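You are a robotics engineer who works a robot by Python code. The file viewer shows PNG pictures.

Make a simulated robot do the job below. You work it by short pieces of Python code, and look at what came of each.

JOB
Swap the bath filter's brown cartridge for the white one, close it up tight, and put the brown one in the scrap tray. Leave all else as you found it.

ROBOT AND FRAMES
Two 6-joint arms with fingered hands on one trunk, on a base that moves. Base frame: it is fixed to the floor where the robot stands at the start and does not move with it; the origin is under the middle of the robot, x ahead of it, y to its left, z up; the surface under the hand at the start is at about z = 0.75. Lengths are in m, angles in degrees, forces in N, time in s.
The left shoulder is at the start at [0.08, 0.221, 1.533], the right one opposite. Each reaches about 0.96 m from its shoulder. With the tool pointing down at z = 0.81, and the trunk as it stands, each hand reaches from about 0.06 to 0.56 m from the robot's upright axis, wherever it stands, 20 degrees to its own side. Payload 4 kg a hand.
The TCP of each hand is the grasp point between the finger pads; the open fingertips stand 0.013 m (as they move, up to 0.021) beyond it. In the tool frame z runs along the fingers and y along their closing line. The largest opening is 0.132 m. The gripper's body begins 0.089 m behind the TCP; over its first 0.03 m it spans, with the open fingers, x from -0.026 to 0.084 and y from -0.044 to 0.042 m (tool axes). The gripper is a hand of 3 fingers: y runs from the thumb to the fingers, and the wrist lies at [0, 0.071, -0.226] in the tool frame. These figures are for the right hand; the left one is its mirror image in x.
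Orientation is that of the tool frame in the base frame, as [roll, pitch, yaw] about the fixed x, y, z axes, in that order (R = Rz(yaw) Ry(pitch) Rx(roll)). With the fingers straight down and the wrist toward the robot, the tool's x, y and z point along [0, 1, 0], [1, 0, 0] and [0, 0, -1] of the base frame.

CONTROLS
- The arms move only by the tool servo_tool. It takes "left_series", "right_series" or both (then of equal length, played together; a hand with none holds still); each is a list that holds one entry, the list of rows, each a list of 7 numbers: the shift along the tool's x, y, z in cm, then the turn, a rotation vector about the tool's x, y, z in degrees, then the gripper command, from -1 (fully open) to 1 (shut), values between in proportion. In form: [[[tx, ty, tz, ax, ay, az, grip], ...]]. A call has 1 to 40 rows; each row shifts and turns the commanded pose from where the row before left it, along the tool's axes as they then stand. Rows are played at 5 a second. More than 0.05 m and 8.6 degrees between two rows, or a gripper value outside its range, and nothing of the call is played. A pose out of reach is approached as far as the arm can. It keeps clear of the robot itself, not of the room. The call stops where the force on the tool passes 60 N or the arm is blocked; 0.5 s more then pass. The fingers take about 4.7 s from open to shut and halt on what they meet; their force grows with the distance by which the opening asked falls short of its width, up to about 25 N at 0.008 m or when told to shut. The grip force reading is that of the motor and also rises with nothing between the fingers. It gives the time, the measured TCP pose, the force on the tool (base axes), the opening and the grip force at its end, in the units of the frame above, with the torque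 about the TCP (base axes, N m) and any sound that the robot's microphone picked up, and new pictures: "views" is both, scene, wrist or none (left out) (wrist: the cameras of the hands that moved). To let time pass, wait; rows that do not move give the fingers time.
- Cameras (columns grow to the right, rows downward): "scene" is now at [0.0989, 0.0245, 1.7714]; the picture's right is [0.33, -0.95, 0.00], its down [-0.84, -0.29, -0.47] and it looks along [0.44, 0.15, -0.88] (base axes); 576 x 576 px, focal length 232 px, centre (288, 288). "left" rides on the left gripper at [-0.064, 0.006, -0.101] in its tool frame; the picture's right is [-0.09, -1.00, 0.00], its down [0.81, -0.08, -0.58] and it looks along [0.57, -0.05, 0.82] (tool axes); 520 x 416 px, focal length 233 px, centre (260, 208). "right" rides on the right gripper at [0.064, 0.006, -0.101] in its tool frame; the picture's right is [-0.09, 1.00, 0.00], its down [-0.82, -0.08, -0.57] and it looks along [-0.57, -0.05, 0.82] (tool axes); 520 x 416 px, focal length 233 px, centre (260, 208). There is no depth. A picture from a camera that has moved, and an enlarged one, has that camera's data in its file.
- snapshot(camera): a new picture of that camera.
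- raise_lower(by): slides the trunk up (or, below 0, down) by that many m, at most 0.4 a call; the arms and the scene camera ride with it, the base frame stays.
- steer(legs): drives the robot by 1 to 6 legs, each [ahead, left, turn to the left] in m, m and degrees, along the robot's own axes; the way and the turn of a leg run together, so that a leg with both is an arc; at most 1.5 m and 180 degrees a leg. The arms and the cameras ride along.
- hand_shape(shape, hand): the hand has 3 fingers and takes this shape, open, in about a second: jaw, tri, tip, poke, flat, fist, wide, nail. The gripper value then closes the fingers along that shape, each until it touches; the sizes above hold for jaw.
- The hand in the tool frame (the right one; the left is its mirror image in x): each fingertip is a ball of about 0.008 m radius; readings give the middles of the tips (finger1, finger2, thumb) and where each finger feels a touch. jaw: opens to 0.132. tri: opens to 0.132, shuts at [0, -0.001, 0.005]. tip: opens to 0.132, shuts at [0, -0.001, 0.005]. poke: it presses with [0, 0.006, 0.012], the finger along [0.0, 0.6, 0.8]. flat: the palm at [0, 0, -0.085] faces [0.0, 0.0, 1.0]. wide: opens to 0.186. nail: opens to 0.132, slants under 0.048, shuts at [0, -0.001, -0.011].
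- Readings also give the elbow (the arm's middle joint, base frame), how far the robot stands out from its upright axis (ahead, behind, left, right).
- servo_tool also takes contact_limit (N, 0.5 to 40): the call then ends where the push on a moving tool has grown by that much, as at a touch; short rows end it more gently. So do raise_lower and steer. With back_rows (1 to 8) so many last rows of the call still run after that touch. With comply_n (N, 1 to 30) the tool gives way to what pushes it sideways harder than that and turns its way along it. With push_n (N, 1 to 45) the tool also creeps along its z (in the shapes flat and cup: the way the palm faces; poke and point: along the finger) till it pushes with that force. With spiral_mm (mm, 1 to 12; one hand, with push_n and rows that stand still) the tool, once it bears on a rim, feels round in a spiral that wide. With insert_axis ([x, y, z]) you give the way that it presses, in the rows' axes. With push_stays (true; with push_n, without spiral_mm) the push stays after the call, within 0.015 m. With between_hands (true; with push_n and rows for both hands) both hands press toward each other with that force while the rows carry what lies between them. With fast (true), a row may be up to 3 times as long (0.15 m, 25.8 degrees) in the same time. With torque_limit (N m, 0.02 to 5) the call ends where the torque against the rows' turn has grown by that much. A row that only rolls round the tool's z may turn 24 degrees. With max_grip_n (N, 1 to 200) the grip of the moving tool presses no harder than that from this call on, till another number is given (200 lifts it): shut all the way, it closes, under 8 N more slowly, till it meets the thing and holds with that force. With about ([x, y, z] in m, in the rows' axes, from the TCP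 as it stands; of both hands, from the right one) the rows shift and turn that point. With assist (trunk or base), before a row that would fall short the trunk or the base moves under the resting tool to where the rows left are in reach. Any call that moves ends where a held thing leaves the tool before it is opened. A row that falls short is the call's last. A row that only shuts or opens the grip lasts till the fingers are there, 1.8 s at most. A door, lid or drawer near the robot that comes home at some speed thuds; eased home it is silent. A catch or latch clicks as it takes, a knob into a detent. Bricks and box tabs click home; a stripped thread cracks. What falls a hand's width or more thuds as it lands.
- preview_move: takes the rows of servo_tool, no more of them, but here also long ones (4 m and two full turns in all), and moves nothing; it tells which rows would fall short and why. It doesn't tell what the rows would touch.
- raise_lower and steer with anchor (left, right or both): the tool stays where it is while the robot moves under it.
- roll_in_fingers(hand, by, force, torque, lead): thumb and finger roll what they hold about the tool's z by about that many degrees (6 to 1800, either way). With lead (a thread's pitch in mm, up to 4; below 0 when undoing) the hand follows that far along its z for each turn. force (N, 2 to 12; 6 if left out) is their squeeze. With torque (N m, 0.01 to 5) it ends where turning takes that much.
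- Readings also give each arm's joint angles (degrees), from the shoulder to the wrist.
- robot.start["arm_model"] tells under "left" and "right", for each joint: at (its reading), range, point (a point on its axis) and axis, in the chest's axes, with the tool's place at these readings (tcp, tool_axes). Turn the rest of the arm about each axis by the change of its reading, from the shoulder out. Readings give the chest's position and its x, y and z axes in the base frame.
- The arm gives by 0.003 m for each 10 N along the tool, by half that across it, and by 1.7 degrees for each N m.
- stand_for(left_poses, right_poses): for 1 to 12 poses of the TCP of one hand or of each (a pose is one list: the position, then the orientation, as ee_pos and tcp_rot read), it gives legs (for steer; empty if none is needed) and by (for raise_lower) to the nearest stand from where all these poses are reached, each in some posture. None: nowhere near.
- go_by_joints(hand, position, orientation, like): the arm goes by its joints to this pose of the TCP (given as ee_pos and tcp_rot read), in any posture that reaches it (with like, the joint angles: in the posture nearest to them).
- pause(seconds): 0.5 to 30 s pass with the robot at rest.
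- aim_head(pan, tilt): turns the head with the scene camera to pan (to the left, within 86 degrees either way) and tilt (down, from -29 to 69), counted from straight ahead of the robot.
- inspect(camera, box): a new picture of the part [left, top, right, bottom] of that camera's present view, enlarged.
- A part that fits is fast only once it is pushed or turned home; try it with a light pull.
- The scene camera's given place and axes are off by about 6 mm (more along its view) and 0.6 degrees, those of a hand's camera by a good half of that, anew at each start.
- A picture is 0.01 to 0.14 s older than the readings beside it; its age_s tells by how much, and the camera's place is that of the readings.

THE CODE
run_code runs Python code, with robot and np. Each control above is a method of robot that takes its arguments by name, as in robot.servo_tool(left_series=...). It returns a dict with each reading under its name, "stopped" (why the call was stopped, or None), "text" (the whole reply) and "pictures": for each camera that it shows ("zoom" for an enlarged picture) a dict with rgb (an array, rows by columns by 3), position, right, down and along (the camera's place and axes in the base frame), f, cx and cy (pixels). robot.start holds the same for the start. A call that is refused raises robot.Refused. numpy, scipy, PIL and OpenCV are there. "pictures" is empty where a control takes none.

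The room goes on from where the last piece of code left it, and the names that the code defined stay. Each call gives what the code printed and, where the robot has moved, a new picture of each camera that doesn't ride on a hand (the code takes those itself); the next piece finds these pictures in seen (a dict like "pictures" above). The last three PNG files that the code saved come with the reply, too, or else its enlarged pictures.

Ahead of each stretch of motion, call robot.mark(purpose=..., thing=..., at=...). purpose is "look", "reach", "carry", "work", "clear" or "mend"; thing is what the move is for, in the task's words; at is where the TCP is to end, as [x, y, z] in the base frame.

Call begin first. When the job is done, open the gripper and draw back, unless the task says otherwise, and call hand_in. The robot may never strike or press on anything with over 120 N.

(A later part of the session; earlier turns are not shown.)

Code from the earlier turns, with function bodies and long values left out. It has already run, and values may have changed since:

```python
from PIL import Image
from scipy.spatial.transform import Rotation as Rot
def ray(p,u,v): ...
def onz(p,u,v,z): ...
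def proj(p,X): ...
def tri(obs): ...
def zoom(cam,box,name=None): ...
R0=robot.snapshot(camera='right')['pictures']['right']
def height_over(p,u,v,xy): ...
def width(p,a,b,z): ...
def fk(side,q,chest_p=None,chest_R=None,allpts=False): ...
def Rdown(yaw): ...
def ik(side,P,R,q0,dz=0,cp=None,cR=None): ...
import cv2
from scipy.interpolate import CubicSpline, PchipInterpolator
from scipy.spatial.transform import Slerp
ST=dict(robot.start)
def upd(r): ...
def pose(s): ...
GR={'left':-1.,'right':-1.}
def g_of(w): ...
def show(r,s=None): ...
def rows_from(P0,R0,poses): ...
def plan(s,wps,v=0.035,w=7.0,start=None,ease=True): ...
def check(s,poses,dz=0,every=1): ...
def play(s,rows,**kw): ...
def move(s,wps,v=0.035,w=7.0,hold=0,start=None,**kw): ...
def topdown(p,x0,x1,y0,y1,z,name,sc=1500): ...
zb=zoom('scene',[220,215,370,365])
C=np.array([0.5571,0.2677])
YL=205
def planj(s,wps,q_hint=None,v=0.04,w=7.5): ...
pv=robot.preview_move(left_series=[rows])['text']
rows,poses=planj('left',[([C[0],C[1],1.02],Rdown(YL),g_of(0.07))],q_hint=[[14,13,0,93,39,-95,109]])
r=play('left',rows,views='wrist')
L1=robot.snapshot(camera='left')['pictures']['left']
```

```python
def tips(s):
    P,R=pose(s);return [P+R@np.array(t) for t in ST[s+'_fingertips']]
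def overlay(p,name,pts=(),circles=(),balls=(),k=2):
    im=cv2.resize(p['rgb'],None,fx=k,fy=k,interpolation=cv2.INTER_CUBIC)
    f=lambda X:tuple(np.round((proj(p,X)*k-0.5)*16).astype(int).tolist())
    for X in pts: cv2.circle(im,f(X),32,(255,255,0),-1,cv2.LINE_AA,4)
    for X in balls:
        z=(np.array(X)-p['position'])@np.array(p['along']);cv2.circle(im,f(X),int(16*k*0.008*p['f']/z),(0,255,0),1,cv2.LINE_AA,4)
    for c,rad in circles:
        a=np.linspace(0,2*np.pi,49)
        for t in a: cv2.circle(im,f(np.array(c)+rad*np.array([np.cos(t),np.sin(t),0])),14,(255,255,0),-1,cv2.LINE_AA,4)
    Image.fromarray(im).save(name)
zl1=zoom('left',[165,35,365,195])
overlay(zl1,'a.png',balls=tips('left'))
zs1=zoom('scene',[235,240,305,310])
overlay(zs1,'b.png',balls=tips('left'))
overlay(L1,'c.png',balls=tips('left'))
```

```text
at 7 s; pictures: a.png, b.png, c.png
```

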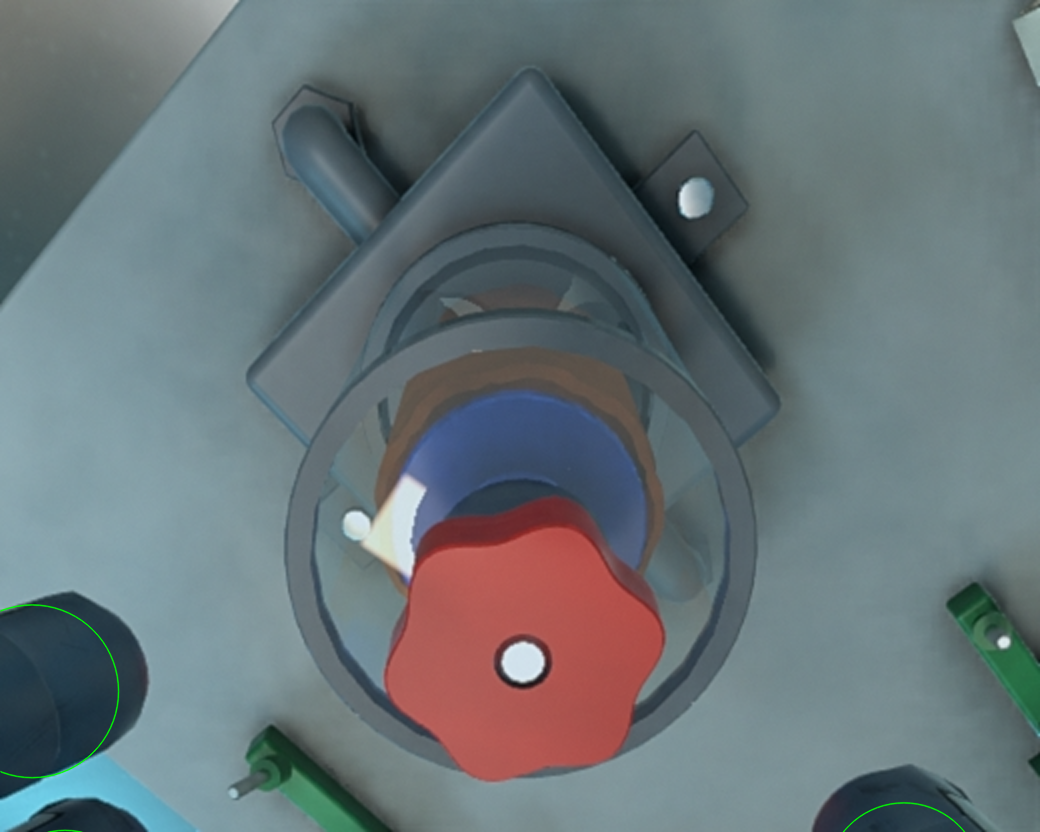

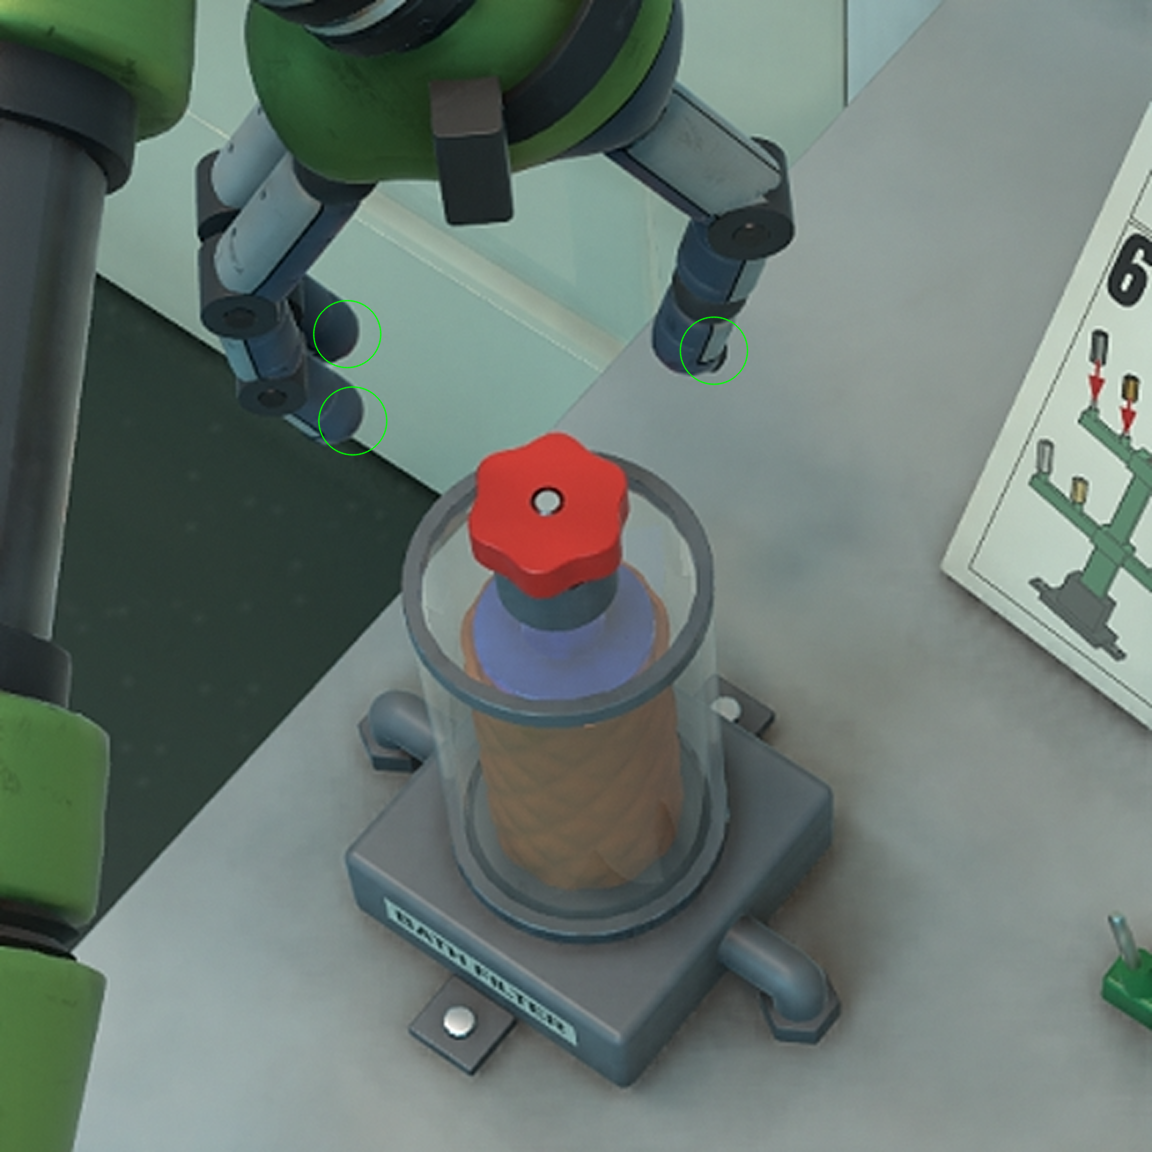

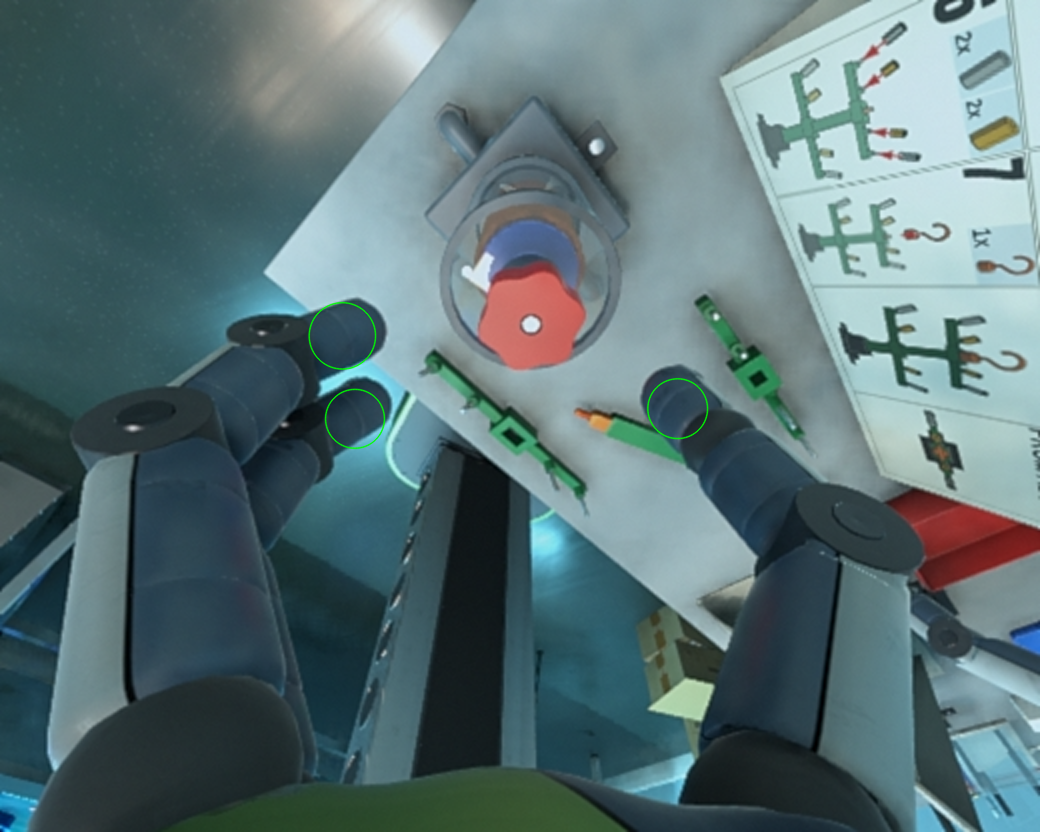

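```python
def corr(p,rv=(0,0,0),t=(0,0,0)):
    B=np.array([p['right'],p['down'],p['along']]).T
    B2=B@Rot.from_rotvec(rv).as_matrix()
    q=dict(p);q['right'],q['down'],q['along']=B2.T;q['position']=np.array(p['position'])+B@np.array(t);return q
SC=lambda p:corr(p,(-5/3818,23/3818,0))
print([proj(SC(zs1),t)*2 for t in tips('left')])
for tl in ((0,0,0),(-0.0008,0.002,0)):
    l=corr(zl1,t=tl);s=SC(zs1)
    for n,(a,b) in dict(rod=((547,501),(523,662)),s1=((459,1019),(356,525)),s2=((725,709),(696,197)),tabc=((775,716),(749,205)),peg=((1117,917),(1004,642))).items():
        print(n,tri([(s,a[0]/2,a[1]/2),(l,b[0]/2,b[1]/2)]))
    for z in (0.94,0.95,0.96): print(z,'knob',width(s,(556/2,433/2),(541/2,573/2),z),width(l,(386/2,680/2),(665/2,640/2),z))
    for z in (0.90,0.91,0.92): print(z,'bowl',width(s,(402/2,580/2),(714/2,580/2),z),width(l,(285/2,545/2),(757/2,540/2),z))
```

```text
[array([323.7297, 328.635 ]), array([329.2706, 415.5894]), array([690.8837, 345.5089])]
rod (array([0.5555, 0.26  , 0.9602]), [np.float64(0.00018613933618795645), np.float64(0.00018613933618792257)])
s1 (array([0.4942, 0.278 , 0.7618]), [np.float64(0.0007163637611118825), np.float64(0.0007163637611118014)])
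s2 (array([0.6144, 0.2402, 0.764 ]), [np.float64(1.0697493024598843e-05), np.float64(1.0697493024568351e-05)])
tabc (array([0.6199, 0.2263, 0.7584]), [np.float64(5.33249372709076e-05), np.float64(5.3324937270780356e-05)])
peg (array([0.5697, 0.1056, 0.7967]), [np.float64(0.0007467385744676726), np.float64(0.0007467385744674655)])
0.94 knob 0.04226458611941663 0.0448527374762404
0.95 knob 0.04175623170373931 0.04235814696032055
0.96 knob 0.041247877288061945 0.03986355644440054
0.9 bowl 0.08280747087813572 0.08669405840652544
0.91 bowl 0.08185719005557276 0.08274983372924949
0.92 bowl 0.08090690923300985 0.07880560905197351
rod (array([0.5542, 0.2598, 0.9622]), [np.float64(0.00018889127435753715), np.float64(0.00018889127435752778)])
s1 (array([0.4931, 0.2777, 0.7644]), [np.float64(0.0003790174416633688), np.float64(0.0003790174416633152)])
s2 (array([0.6128, 0.24  , 0.7666]), [np.float64(0.0004156379546441412), np.float64(0.00041563795464416917)])
tabc (array([0.6183, 0.2261, 0.7609]), [np.float64(0.0004657796203781322), np.float64(0.00046577962037829196)])
peg (array([0.5683, 0.1057, 0.7988]), [np.float64(0.001177455527597322), np.float64(0.0011774555275974477)])
0.94 knob 0.04226458611941663 0.04513897677039911
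0.95 knob 0.04175623170373931 0.04264438625447924
0.96 knob 0.041247877288061945 0.0401497957385593
0.9 bowl 0.08280747087813572 0.08714663452289484
0.91 bowl 0.08185719005557276 0.08320240984561884
0.92 bowl 0.08090690923300985 0.0792581851683429
at 7 s; pictures: none, as the robot has not moved
```

```python
C=np.array([0.5548,0.2600])
robot.mark(purpose='reach',thing="bath filter's red knob",at=[C[0],C[1],0.955])
r=move('left',[([C[0],C[1],0.985],Rdown(YL),g_of(0.06)),([C[0],C[1],0.955],Rdown(YL),g_of(0.06))],v=0.018)
L2=robot.snapshot(camera='left')['pictures']['left']
zl2=zoom('left',[135,70,385,270])
overlay(zl2,'a.png',balls=tips('left'),pts=[[*C,0.96]],circles=[([*C,0.955],0.021),([*C,0.914],0.041)])
zs2=SC(zoom('scene',[235,240,305,310]))
overlay(zs2,'b.png',balls=tips('left'))
```

```text
t 8.3 stopped None
  left {'ee_pos': [0.555, 0.2575, 0.9542], 'tcp_rot': [-179.7, -0.4, -155.2], 'force': [-0.2, -0.2, 0.5], 'moment': [-0.02, -0.01, -0.02], 'opening': 0.0592, 'gripper_force': 0.0, 'shape': 'tip', 'fingertips': [[-0.0123, 0.0375, 0.0053], [0.0123, 0.037, 0.0049], [-0.0002, -0.0387, 0.0037]], 'joint angles': [12.8, 11.3, 0.0, 86.7, 39.2, -88.6, 104.5]}
  {"left joints allow a turn about the tool's z of": [50.0, -60.0], 'robot x, y, heading': [-0.0019, -0.0017, 0.3], 'chest position': [0.0047, 0.0003, 1.5317]}
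at 8 s; pictures: scene, a.png, b.png
```

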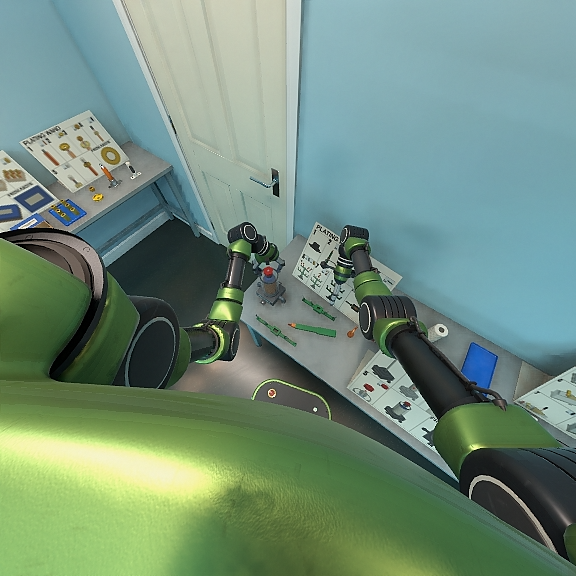

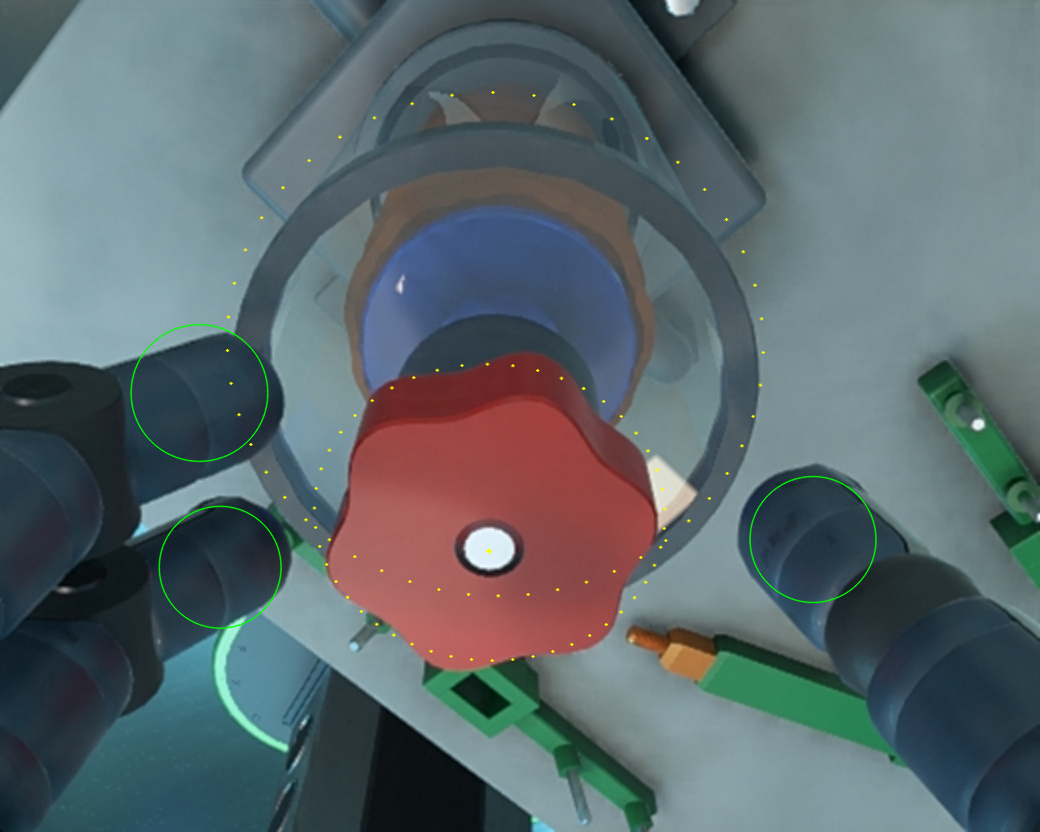

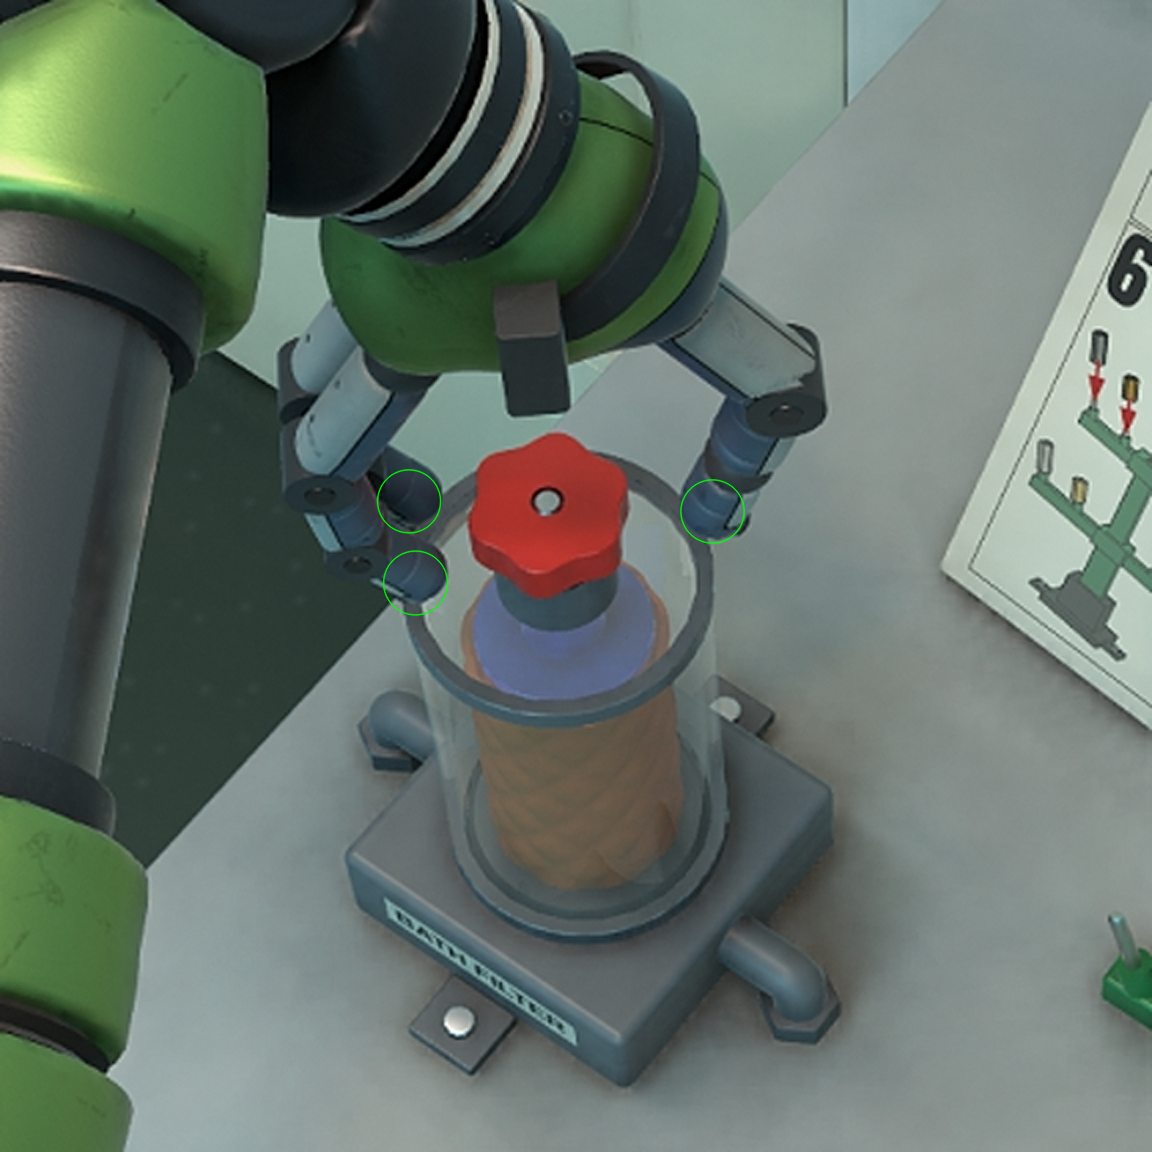

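```python
for n,(a,b,c_) in dict(rod=((523,662),(489,548),(547,501)),lobeR=((664,640),(657,520),(627,489)),lobeL=((386,680),(328,565),(469,520)),lobeN=((560,527),(532,396),(556,433)),lobeNb=((556,497),(527,353),None),lobeF=((490,781),(455,671),(541,573)),peg=((1004,642),(978,424),(1117,917)),peg2=((233,793),(354,647),None)).items():
    print(n,tri([(zl1,a[0]/2,a[1]/2),(zl2,b[0]/2,b[1]/2)]), tri([(zs2,c_[0]/2,c_[1]/2),(zl2,b[0]/2,b[1]/2)]) if c_ else '')
r=robot.snapshot(camera='left');print(r['text'],r.keys());print({k:v for k,v in r['pictures']['left'].items() if k!='rgb'})
P,R=pose('left');print(P+R@[-0.064,0.006,-0.101])
print(robot.preview_move(left_series=[[[0,0,0,0,0,0,GR['left']]]])['text'],tips('left'))
```

```text
rod (array([0.5559, 0.2603, 0.961 ]), [np.float64(0.00024010660148999203), np.float64(0.00024010660149004356)]) (array([0.5553, 0.2603, 0.9602]), [np.float64(4.3334760851056714e-05), np.float64(4.3334760851062555e-05)])
lobeR (array([0.5675, 0.2442, 0.958 ]), [np.float64(0.0004877925739483662), np.float64(0.000487792573948435)]) (array([0.5669, 0.2438, 0.9568]), [np.float64(0.00038235788633565374), np.float64(0.0003823578863356843)])
lobeL (array([0.5427, 0.2752, 0.9588]), [np.float64(4.666762066274055e-05), np.float64(4.66676206626592e-05)]) (array([0.5438, 0.276 , 0.9606]), [np.float64(0.0005278940376550924), np.float64(0.0005278940376550313)])
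lobeN (array([0.5748, 0.2659, 0.9614]), [np.float64(0.00013060807057505437), np.float64(0.00013060807057495527)]) (array([0.5746, 0.2655, 0.9606]), [np.float64(0.00034454446488066496), np.float64(0.0003445444648805876)])
lobeNb (array([0.5764, 0.2674, 0.9555]), [np.float64(0.0001903004237506157), np.float64(0.00019030042375061496)]) 
lobeF (array([0.5364, 0.2544, 0.9598]), [np.float64(0.0002735229055087046), np.float64(0.00027352290550871093)]) (array([0.5358, 0.2544, 0.9591]), [np.float64(3.842156094347426e-05), np.float64(3.842156094350772e-05)])
peg (array([0.5679, 0.1048, 0.7939]), [np.float64(0.0009828936311294843), np.float64(0.0009828936311296397)]) (array([0.5686, 0.1061, 0.7972]), [np.float64(0.0016418027045485843), np.float64(0.001641802704548604)])
peg2 (array([0.5293, 0.278 , 0.9673]), [np.float64(0.012699541756756652), np.float64(0.012699541756756668)]) 
taken dict_keys(['stopped', 'text', 'taken', 'pictures'])
{'position': array([0.6112, 0.289 , 1.0531]), 'right': array([ 0.5039, -0.8637,  0.0024]), 'down': array([-0.7032, -0.4087,  0.5818]), 'along': array([-0.5015, -0.2948, -0.8133]), 'f': 232.6, 'cx': 260.0, 'cy': 208.0, 'age_s': 0.054}
[0.611  0.2906 1.0547]
every row is in reach
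left fingertips at the last pose, as now bent (base frame): [[0.549, 0.296, 0.949], [0.528, 0.286, 0.949], [0.571, 0.223, 0.95]] [array([0.5504, 0.2967, 0.9486]), array([0.5283, 0.2859, 0.9492]), array([0.5714, 0.2224, 0.9507])]
at 8 s; pictures: scene
```

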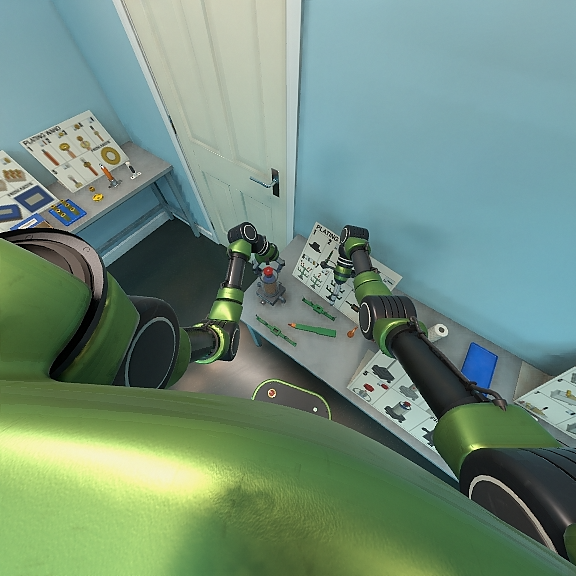

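```python
top=onz(zl2,532/2,396/2,0.96);print(top,height_over(zl2,527/2,353/2,top))
top=onz(zs2,541/2,573/2,0.96);print(top,height_over(zs2,543/2,597/2,top))
def camB(p): return np.array([p['right'],p['down'],p['along']]).T
Rr=Rot.from_euler('xyz',robot.start['right_tcp_rot'],degrees=True).as_matrix()
print(Rr.T@camB(R0),Rr.T@(R0['position']-np.array(robot.start['right_ee_pos'])))
R1=Rot.from_euler('xyz',[179.7,0.3,-155.1],degrees=True).as_matrix()
print(R1.T@camB(L1),R1.T@(L1['position']-np.array([0.5573, 0.2678, 1.0214])))
P,R=pose('left');print(R.T@camB(L2),R.T@(L2['position']-P))
```

```text
[0.5742 0.2657 0.96  ] [0.574  0.2661 0.9486]
[0.5354 0.2541 0.96  ] [0.5352 0.2544 0.9485]
[[-0.0928 -0.8152 -0.5718]
 [ 0.9957 -0.0761 -0.0531]
 [-0.0003 -0.5742  0.8187]] [ 0.0637  0.0068 -0.1006]
[[-0.0938  0.8133  0.5741]
 [-0.9956 -0.0765 -0.0545]
 [-0.0004 -0.5767  0.8169]] [-0.0653  0.0041 -0.098 ]
[[-0.0951  0.8138  0.5732]
 [-0.9954 -0.0791 -0.053 ]
 [ 0.0021 -0.5757  0.8176]] [-0.0635  0.0045 -0.0994]
at 8 s; pictures: none, as the robot has not moved
```

```python
r=upd(robot.pause(seconds=0.5));show(r,'left')
L2b=robot.snapshot(camera='left')['pictures']['left']
P,R=pose('left');print(R.T@camB(L2b),R.T@(L2b['position']-P),L2b['position'])
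```

```text
t 8.8 stopped None
  left {'ee_pos': [0.5551, 0.2573, 0.954], 'tcp_rot': [-179.7, -0.4, -155.2], 'force': [-0.3, 0.3, -0.1], 'mean force': [-0.18, -0.12, 0.04], 'moment': [0.0, 0.0, 0.0], 'opening': 0.0592, 'gripper_force': 0.0, 'shape': 'tip', 'fingertips': [[-0.0123, 0.0375, 0.0053], [0.0123, 0.037, 0.0049], [-0.0002, -0.0387, 0.0037]], 'joint angles': [12.8, 11.2, 0.0, 86.7, 39.2, -88.5, 104.5]}
  {'robot x, y, heading': [-0.0019, -0.0017, 0.3], 'chest position': [0.0048, 0.0004, 1.5317]}
[[-0.0953  0.814   0.573 ]
 [-0.9955 -0.0791 -0.0532]
 [ 0.0019 -0.5754  0.8178]] [-0.0635  0.0046 -0.0995] [0.6112 0.2889 1.053 ]
at 9 s; pictures: scene
```

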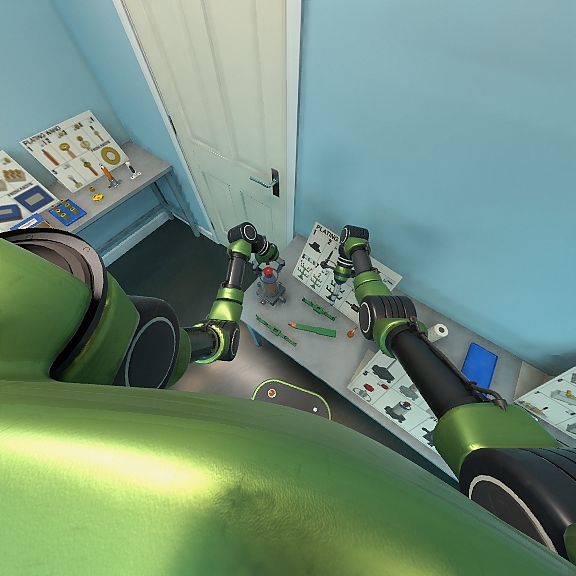

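```python
robot.mark(purpose='reach',thing="bath filter's red knob",at=[0.5553,0.2598,0.959])
g=g_of(0.028)
r=play('left',[[-0.08,0.2,-0.5,0,0,0,g_of(0.052)],[0,0,0,0,0,0,g],[0,0,0,0,0,0,g],[0,0,0,0,0,0,g]]);show(r,'left')
zl3=zoom('left',[135,70,385,270])
overlay(zl3,'a.png',balls=tips('left'))
```

```text
t 10.5 stopped None
  left {'ee_pos': [0.5554, 0.2585, 0.9581], 'tcp_rot': [-179.8, -0.4, -155.1], 'force': [1.4, -2.5, -0.3], 'mean force': [0.93, -1.95, 0.25], 'moment': [0.07, 0.04, 0.04], 'opening': 0.0348, 'gripper_force': 22.1, 'shape': 'tip', 'fingertips': [[-0.0123, 0.0236, 0.0057], [0.0125, 0.0248, 0.0052], [-0.0006, -0.0254, 0.0029]], 'touch': [[-0.0091, 0.0195, 0.005], [0.0092, 0.0208, 0.0046], [0.0002, -0.0195, 0.0028]], 'joint angles': [13.0, 11.3, 0.0, 87.4, 39.2, -89.2, 104.8]}
  {"left joints allow a turn about the tool's z of": [40.0, -60.0], 'robot x, y, heading': [-0.0019, -0.0017, 0.3], 'chest position': [0.0052, -0.0001, 1.5317]}
at 11 s; pictures: scene, a.png
```

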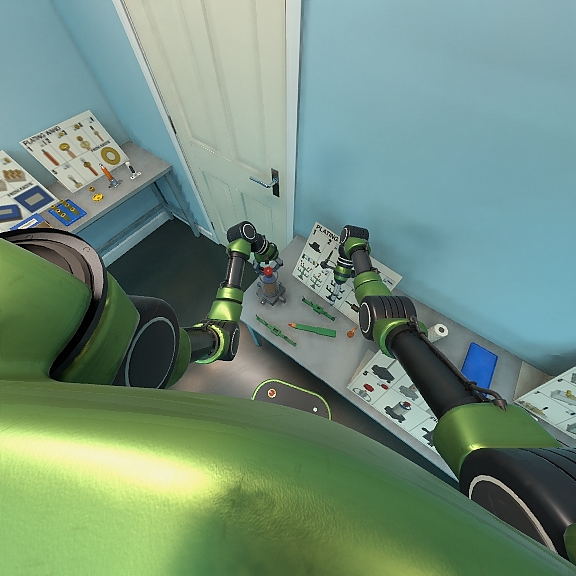

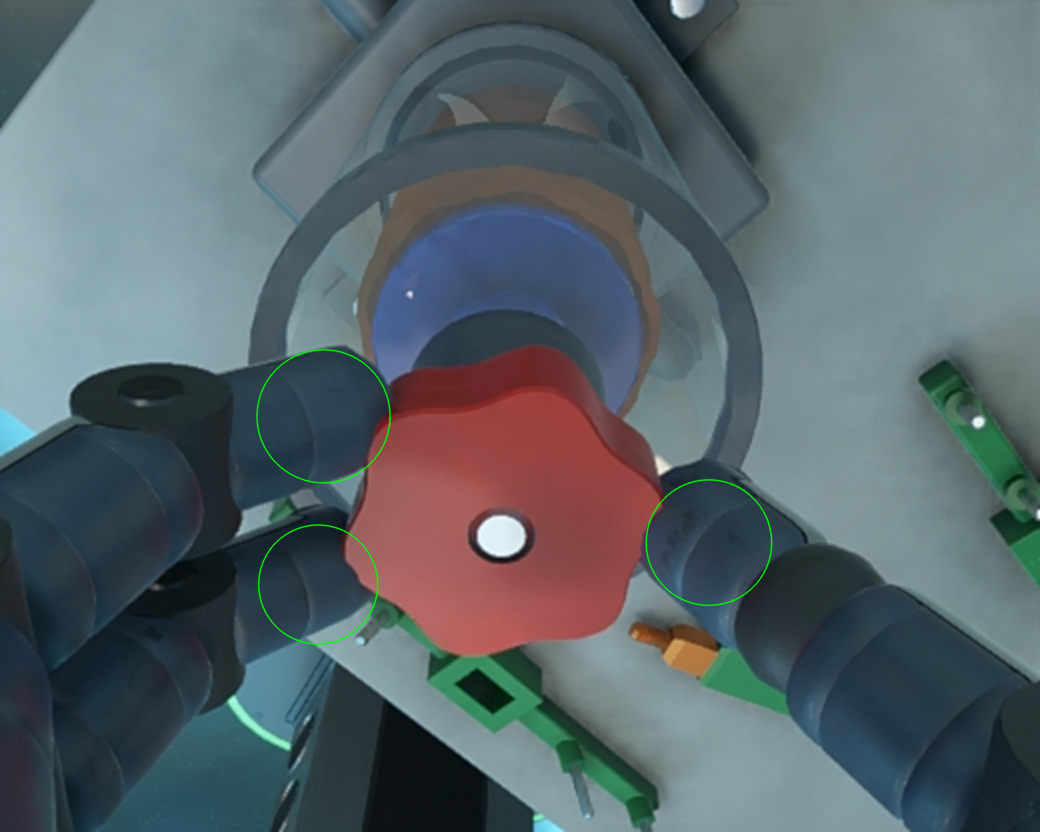

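```python
robot.mark(purpose='work',thing="bath filter's red knob",at=[0.5553,0.2590,0.959])
g=GR['left']
for a,n in ((-2.5,2),(-3.5,2),(-6,3)):
    r=play('left',[[0,0,0,0,0,a,g]]*n,torque_limit=1.5);show(r,'left')
    if r['stopped']:break
zl4=zoom('left',[135,70,385,270])
overlay(zl4,'a.png',balls=tips('left'))
zs=SC(zoom('scene',[235,240,305,310]));overlay(zs,'b.png',balls=tips('left'))
```

```text
t 11.5 stopped None
  left {'ee_pos': [0.555, 0.2588, 0.9588], 'tcp_rot': [179.9, -0.4, -150.0], 'force': [2.8, -2.6, -0.5], 'moment': [0.02, 0.02, -0.08], 'opening': 0.0347, 'gripper_force': 20.8, 'shape': 'tip', 'fingertips': [[-0.012, 0.0226, 0.0051], [0.0125, 0.0248, 0.0052], [-0.0006, -0.0254, 0.0029]], 'touch': [[-0.0085, 0.0196, 0.0045], [0.009, 0.0201, 0.0046], [-0.0001, -0.0195, 0.0026]], 'joint angles': [12.9, 10.3, 0.0, 88.7, 38.1, -86.3, 109.1]}
  {"left joints allow a turn about the tool's z of": [50.0, -50.0], 'robot x, y, heading': [-0.0019, -0.0017, 0.3], 'chest position': [0.0039, -0.0004, 1.5319]}
t 12.4 stopped None
  left {'ee_pos': [0.5549, 0.259, 0.9585], 'tcp_rot': [-179.9, 0.0, -143.3], 'force': [1.8, -1.3, 0.6], 'moment': [0.03, -0.01, -0.02], 'opening': 0.0351, 'gripper_force': 21.5, 'shape': 'tip', 'fingertips': [[-0.012, 0.0226, 0.0051], [0.0119, 0.0237, 0.0039], [-0.0006, -0.0254, 0.0029]], 'touch': [[-0.0091, 0.0182, 0.0053], [0.0088, 0.0206, 0.006], [-0.0003, -0.0193, 0.0028]], 'joint angles': [12.5, 9.0, 0.0, 90.3, 36.3, -82.1, 114.6]}
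  {"left joints allow a turn about the tool's z of": [60.0, -50.0], 'robot x, y, heading': [-0.0019, -0.0017, 0.3], 'chest position': [0.0047, 0.0004, 1.5327]}
t 13.5 stopped None
  left {'ee_pos': [0.5539, 0.2604, 0.9589], 'tcp_rot': [179.7, -0.4, -125.0], 'force': [3.3, -1.1, 0.2], 'moment': [0.0, 0.02, -0.06], 'opening': 0.0351, 'gripper_force': 21.5, 'shape': 'tip', 'fingertips': [[-0.012, 0.0226, 0.0051], [0.0119, 0.0237, 0.0039], [-0.0006, -0.0254, 0.0029]], 'touch': [[-0.009, 0.018, 0.0057], [0.0092, 0.0201, 0.0044], [0.0, -0.0197, 0.0031]], 'joint angles': [10.9, 6.2, 0.0, 93.9, 29.1, -72.3, 132.2]}
  {"left joints allow a turn about the tool's z of": [70.0, -30.0], 'robot x, y, heading': [-0.0019, -0.0017, 0.3], 'chest position': [0.0047, 0.0009, 1.5334]}
at 13 s; pictures: scene, a.png, b.png
```

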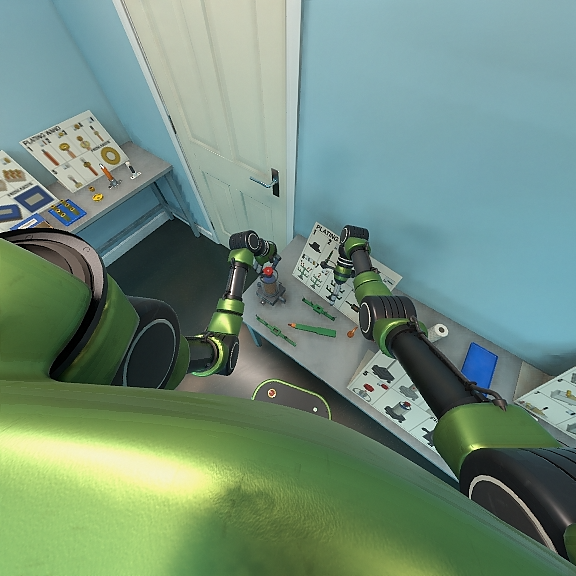

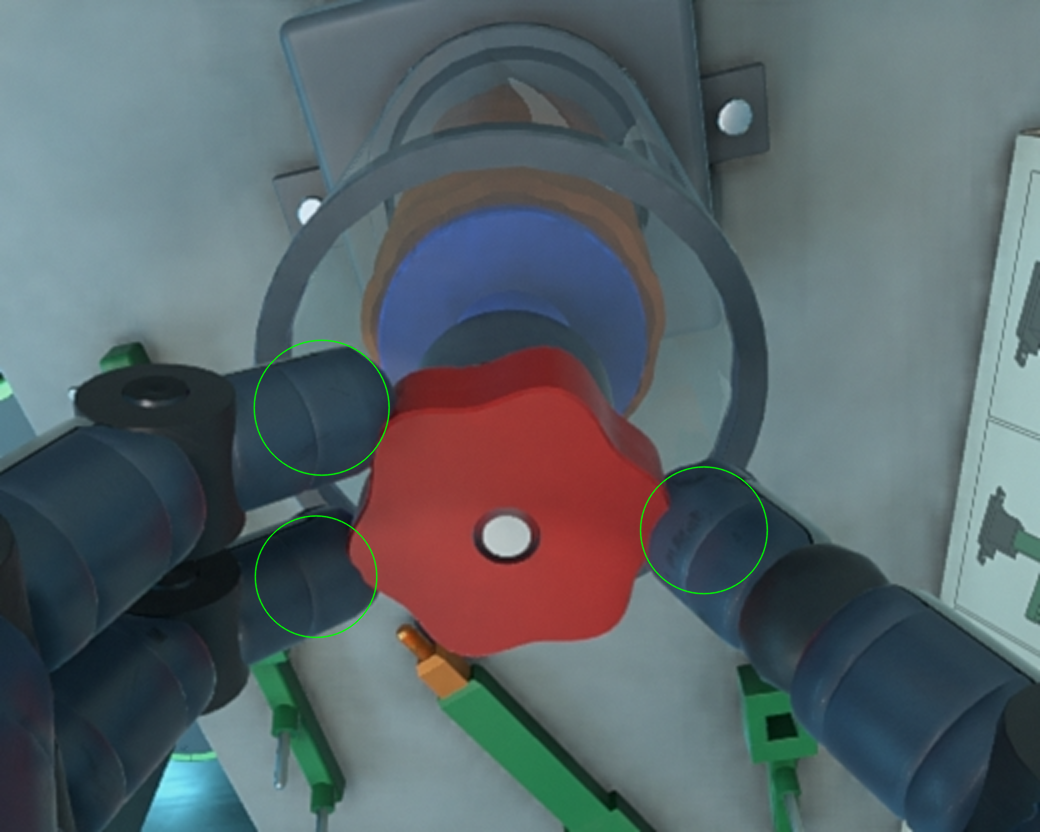

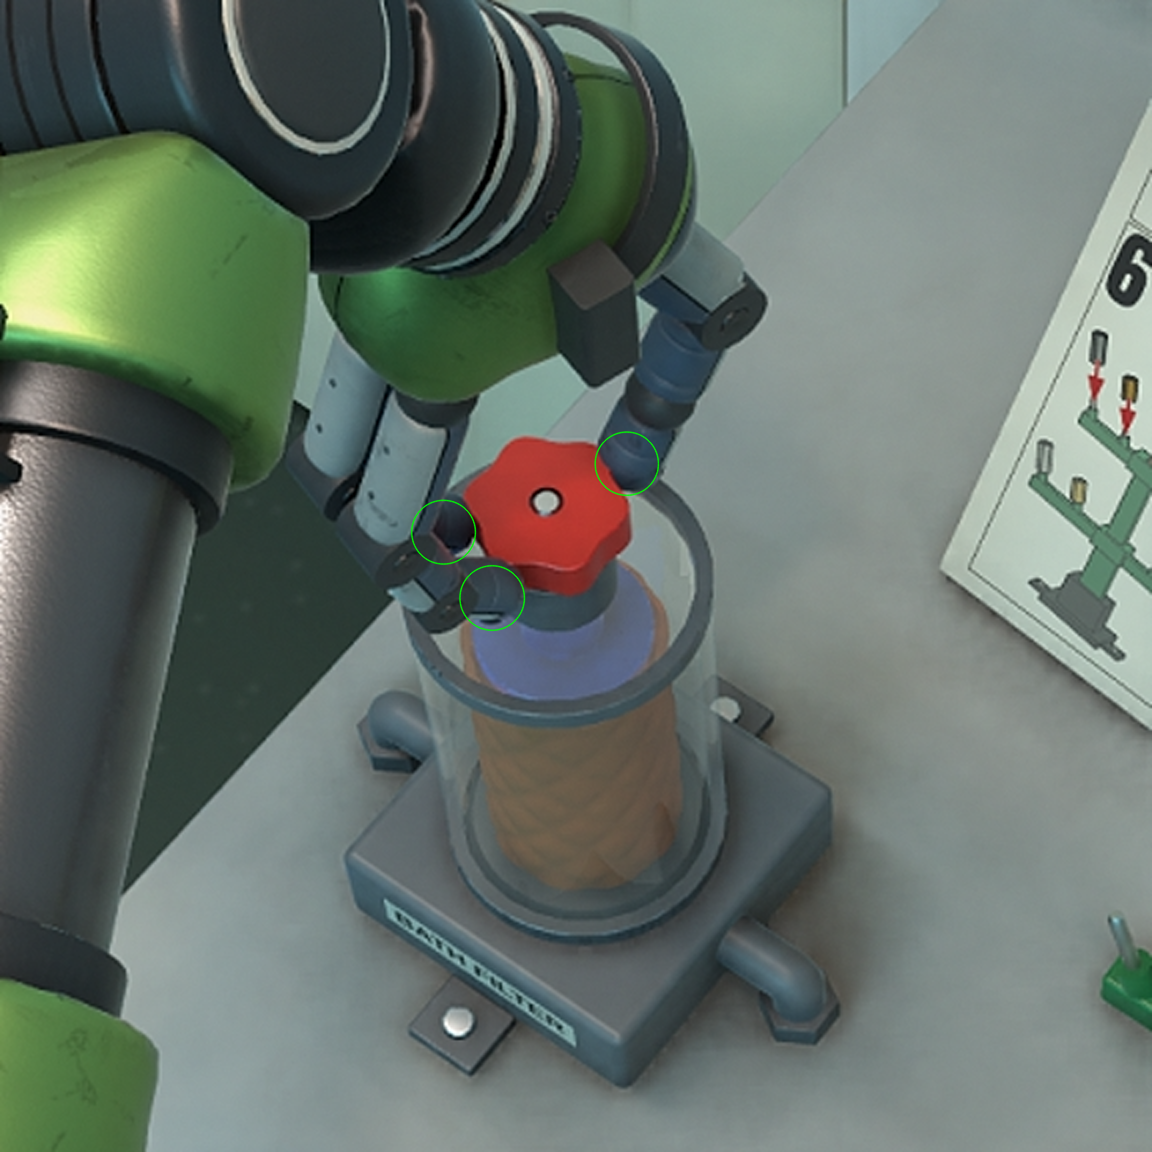

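```python
robot.mark(purpose='work',thing="bath filter's red knob",at=[0.555,0.260,0.962])
r=upd(robot.roll_in_fingers(hand='left',by=-360,force=6,lead=-2));show(r,'left');print(r['text'])
zl5=zoom('left',[135,70,385,270])
overlay(zl5,'a.png',balls=tips('left'))
zs=SC(zoom('scene',[235,240,305,310]));overlay(zs,'b.png',balls=tips('left'))
```

```text
t 66.2 stopped None
  left {'ee_pos': [0.555, 0.2599, 0.96], 'tcp_rot': [179.7, -0.4, -115.8], 'force': [0.3, -0.7, 0.4], 'mean force': [-0.02, -0.47, -0.84], 'moment': [0.01, 0.02, 0.03], 'opening': 0.0462, 'gripper_force': 0.1, 'shape': 'tip', 'fingertips': [[-0.012, 0.0316, 0.0063], [0.0114, 0.0311, 0.005], [-0.0003, -0.0313, 0.0037]], 'joint angles': [9.7, 5.2, 0.0, 95.3, 23.8, -68.3, 142.2]}
  {'robot x, y, heading': [-0.0019, -0.0017, 0.3], 'chest position': [0.0041, 0.0006, 1.5321], 'fingers rolled': -360.0, 'strokes': 6}
time_s: 66.2
left_ee_pos: [0.555, 0.2599, 0.96]
left_tcp_rot: [179.7, -0.4, -115.8]
left_force: [0.3, -0.7, 0.4]
left_mean force: [-0.02, -0.47, -0.84]
left_moment: [0.01, 0.02, 0.03]
left_opening: 0.0462
left_gripper_force: 0.1
left_shape: tip
left_fingertips: [[-0.012, 0.0316, 0.0063], [0.0114, 0.0311, 0.005], [-0.0003, -0.0313, 0.0037]]
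left_joint angles: [9.7, 5.2, 0.0, 95.3, 23.8, -68.3, 142.2]
left_elbow: [0.1491, 0.2353, 1.1631]
right_ee_pos: [0.5819, -0.025, 0.9387]
right_tcp_rot: [-179.9, 0.1, 90.0]
right_force: [0.8, -0.5, -0.3]
right_mean force: [0.26, -0.04, -0.14]
right_moment: [0.02, -0.01, 0.01]
right_opening: 0.1321
right_gripper_force: 0.0
right_shape: jaw
right_fingertips: [[0.0123, 0.074, 0.0057], [-0.0115, 0.0737, 0.005], [0.0005, -0.0748, 0.0042]]
right_joint angles: [-18.9, 41.3, 0.0, 36.4, 13.3, -115.5, 20.5]
right_elbow: [0.342, -0.1309, 1.2775]
trunk travel left (down, up): [-0.785, 0.055]
robot x, y, heading: [-0.0019, -0.0017, 0.3]
stands out: [0.717, 0.29, 0.349, 0.311]
chest position: [0.0041, 0.0006, 1.5321]
chest axes: [[1.0, 0.0, -0.0029], [-0.0001, 1.0, -0.0007], [0.0029, 0.0007, 1.0]]
head pan, tilt: [19.0, 62.0]
fingers rolled: -360.0
strokes: 6
at 66 s; pictures: scene, a.png, b.png
```

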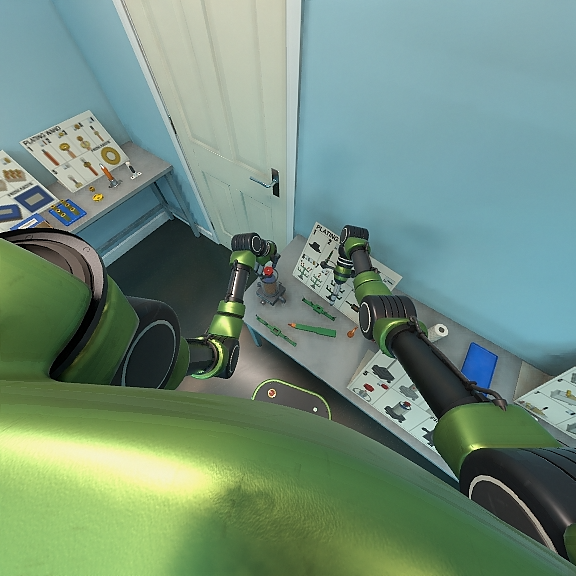

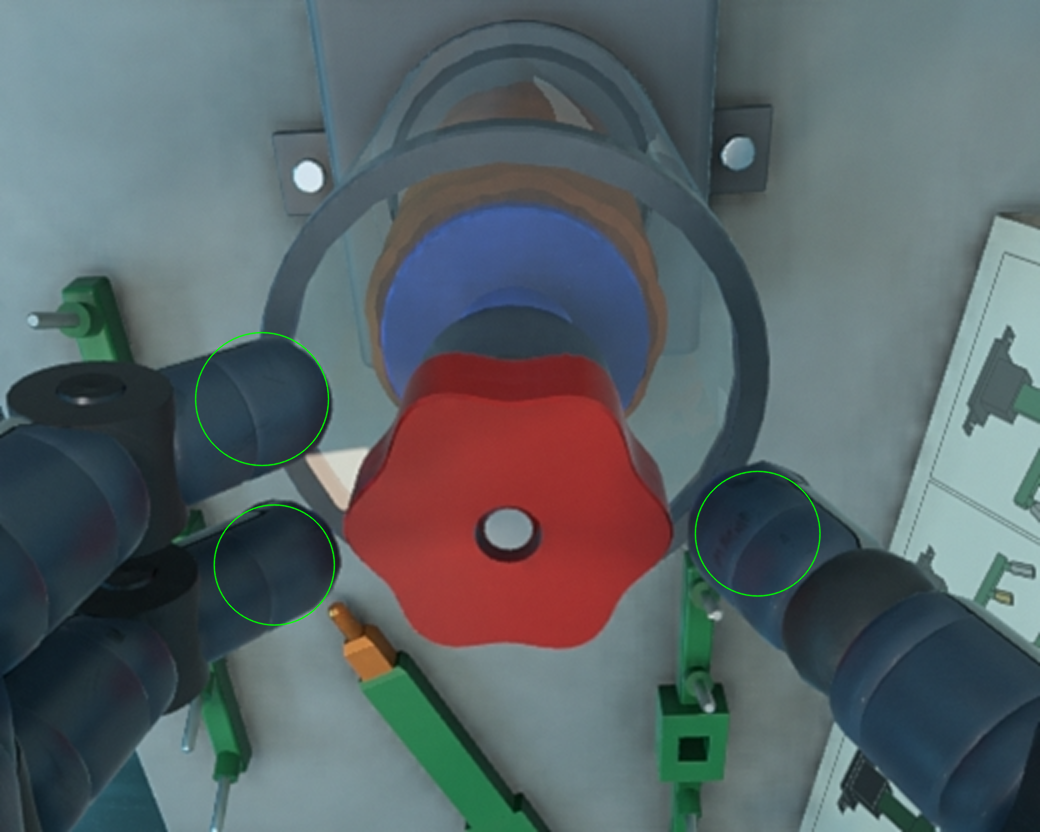

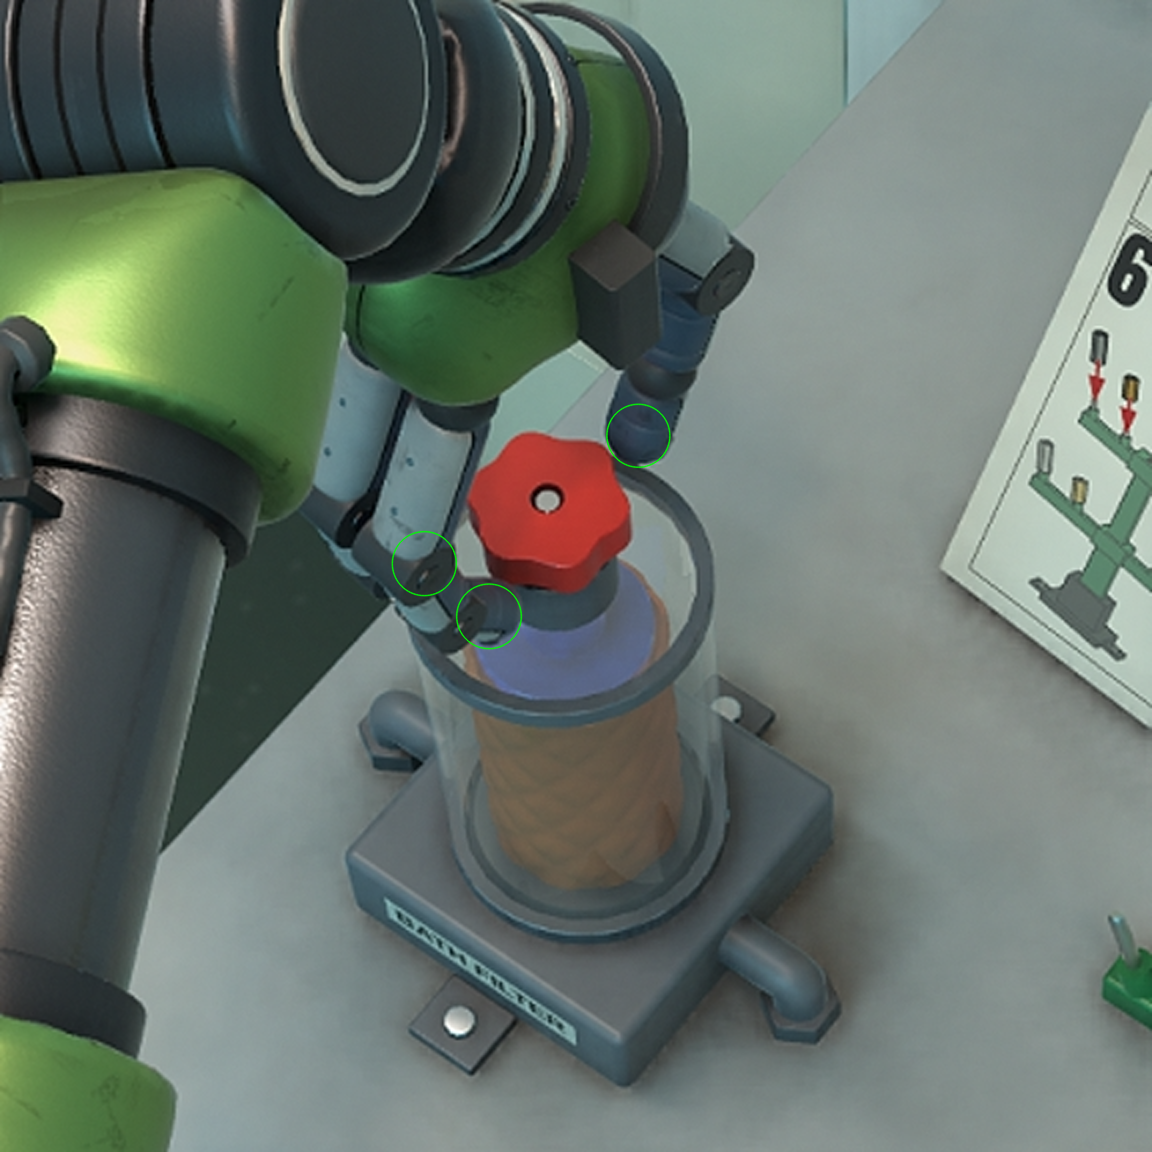

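```python
robot.mark(purpose='work',thing="bath filter's red knob",at=[0.555,0.260,0.97])
r=upd(robot.roll_in_fingers(hand='left',by=-1800,force=6,lead=-2));show(r,'left');print(r['text'][-400:])
zl6=zoom('left',[135,70,385,270])
overlay(zl6,'a.png',balls=tips('left'))
zs=SC(zoom('scene',[235,240,305,310]));overlay(zs,'b.png',balls=tips('left'))
```

```text
t 127.8 stopped None
  left {'ee_pos': [0.5527, 0.2596, 0.9603], 'tcp_rot': [-180.0, -0.8, -117.0], 'force': [-0.8, 0.4, 0.0], 'mean force': [-0.15, -0.27, -0.22], 'moment': [-0.01, 0.03, 0.01], 'opening': 0.0478, 'gripper_force': 0.1, 'shape': 'tip', 'fingertips': [[-0.012, 0.0316, 0.0063], [0.0114, 0.0311, 0.005], [-0.0006, -0.0329, 0.0043]], 'joint angles': [10.2, 5.2, 0.0, 95.4, 25.2, -69.1, 140.5]}
  {'robot x, y, heading': [-0.0019, -0.0017, 0.3], 'chest position': [0.0041, 0.0006, 1.5321], 'fingers rolled': -420.0, 'strokes': 7}
les: [-18.9, 41.3, 0.0, 36.4, 13.3, -115.6, 20.5]
right_elbow: [0.342, -0.1309, 1.2775]
trunk travel left (down, up): [-0.785, 0.055]
robot x, y, heading: [-0.0019, -0.0017, 0.3]
stands out: [0.717, 0.29, 0.354, 0.311]
chest position: [0.0041, 0.0006, 1.5321]
chest axes: [[1.0, 0.0, -0.0028], [0.0, 1.0, -0.0007], [0.0028, 0.0007, 1.0]]
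head pan, tilt: [19.0, 62.0]
fingers rolled: -420.0
strokes: 7
at 128 s; pictures: scene, a.png, b.png
```

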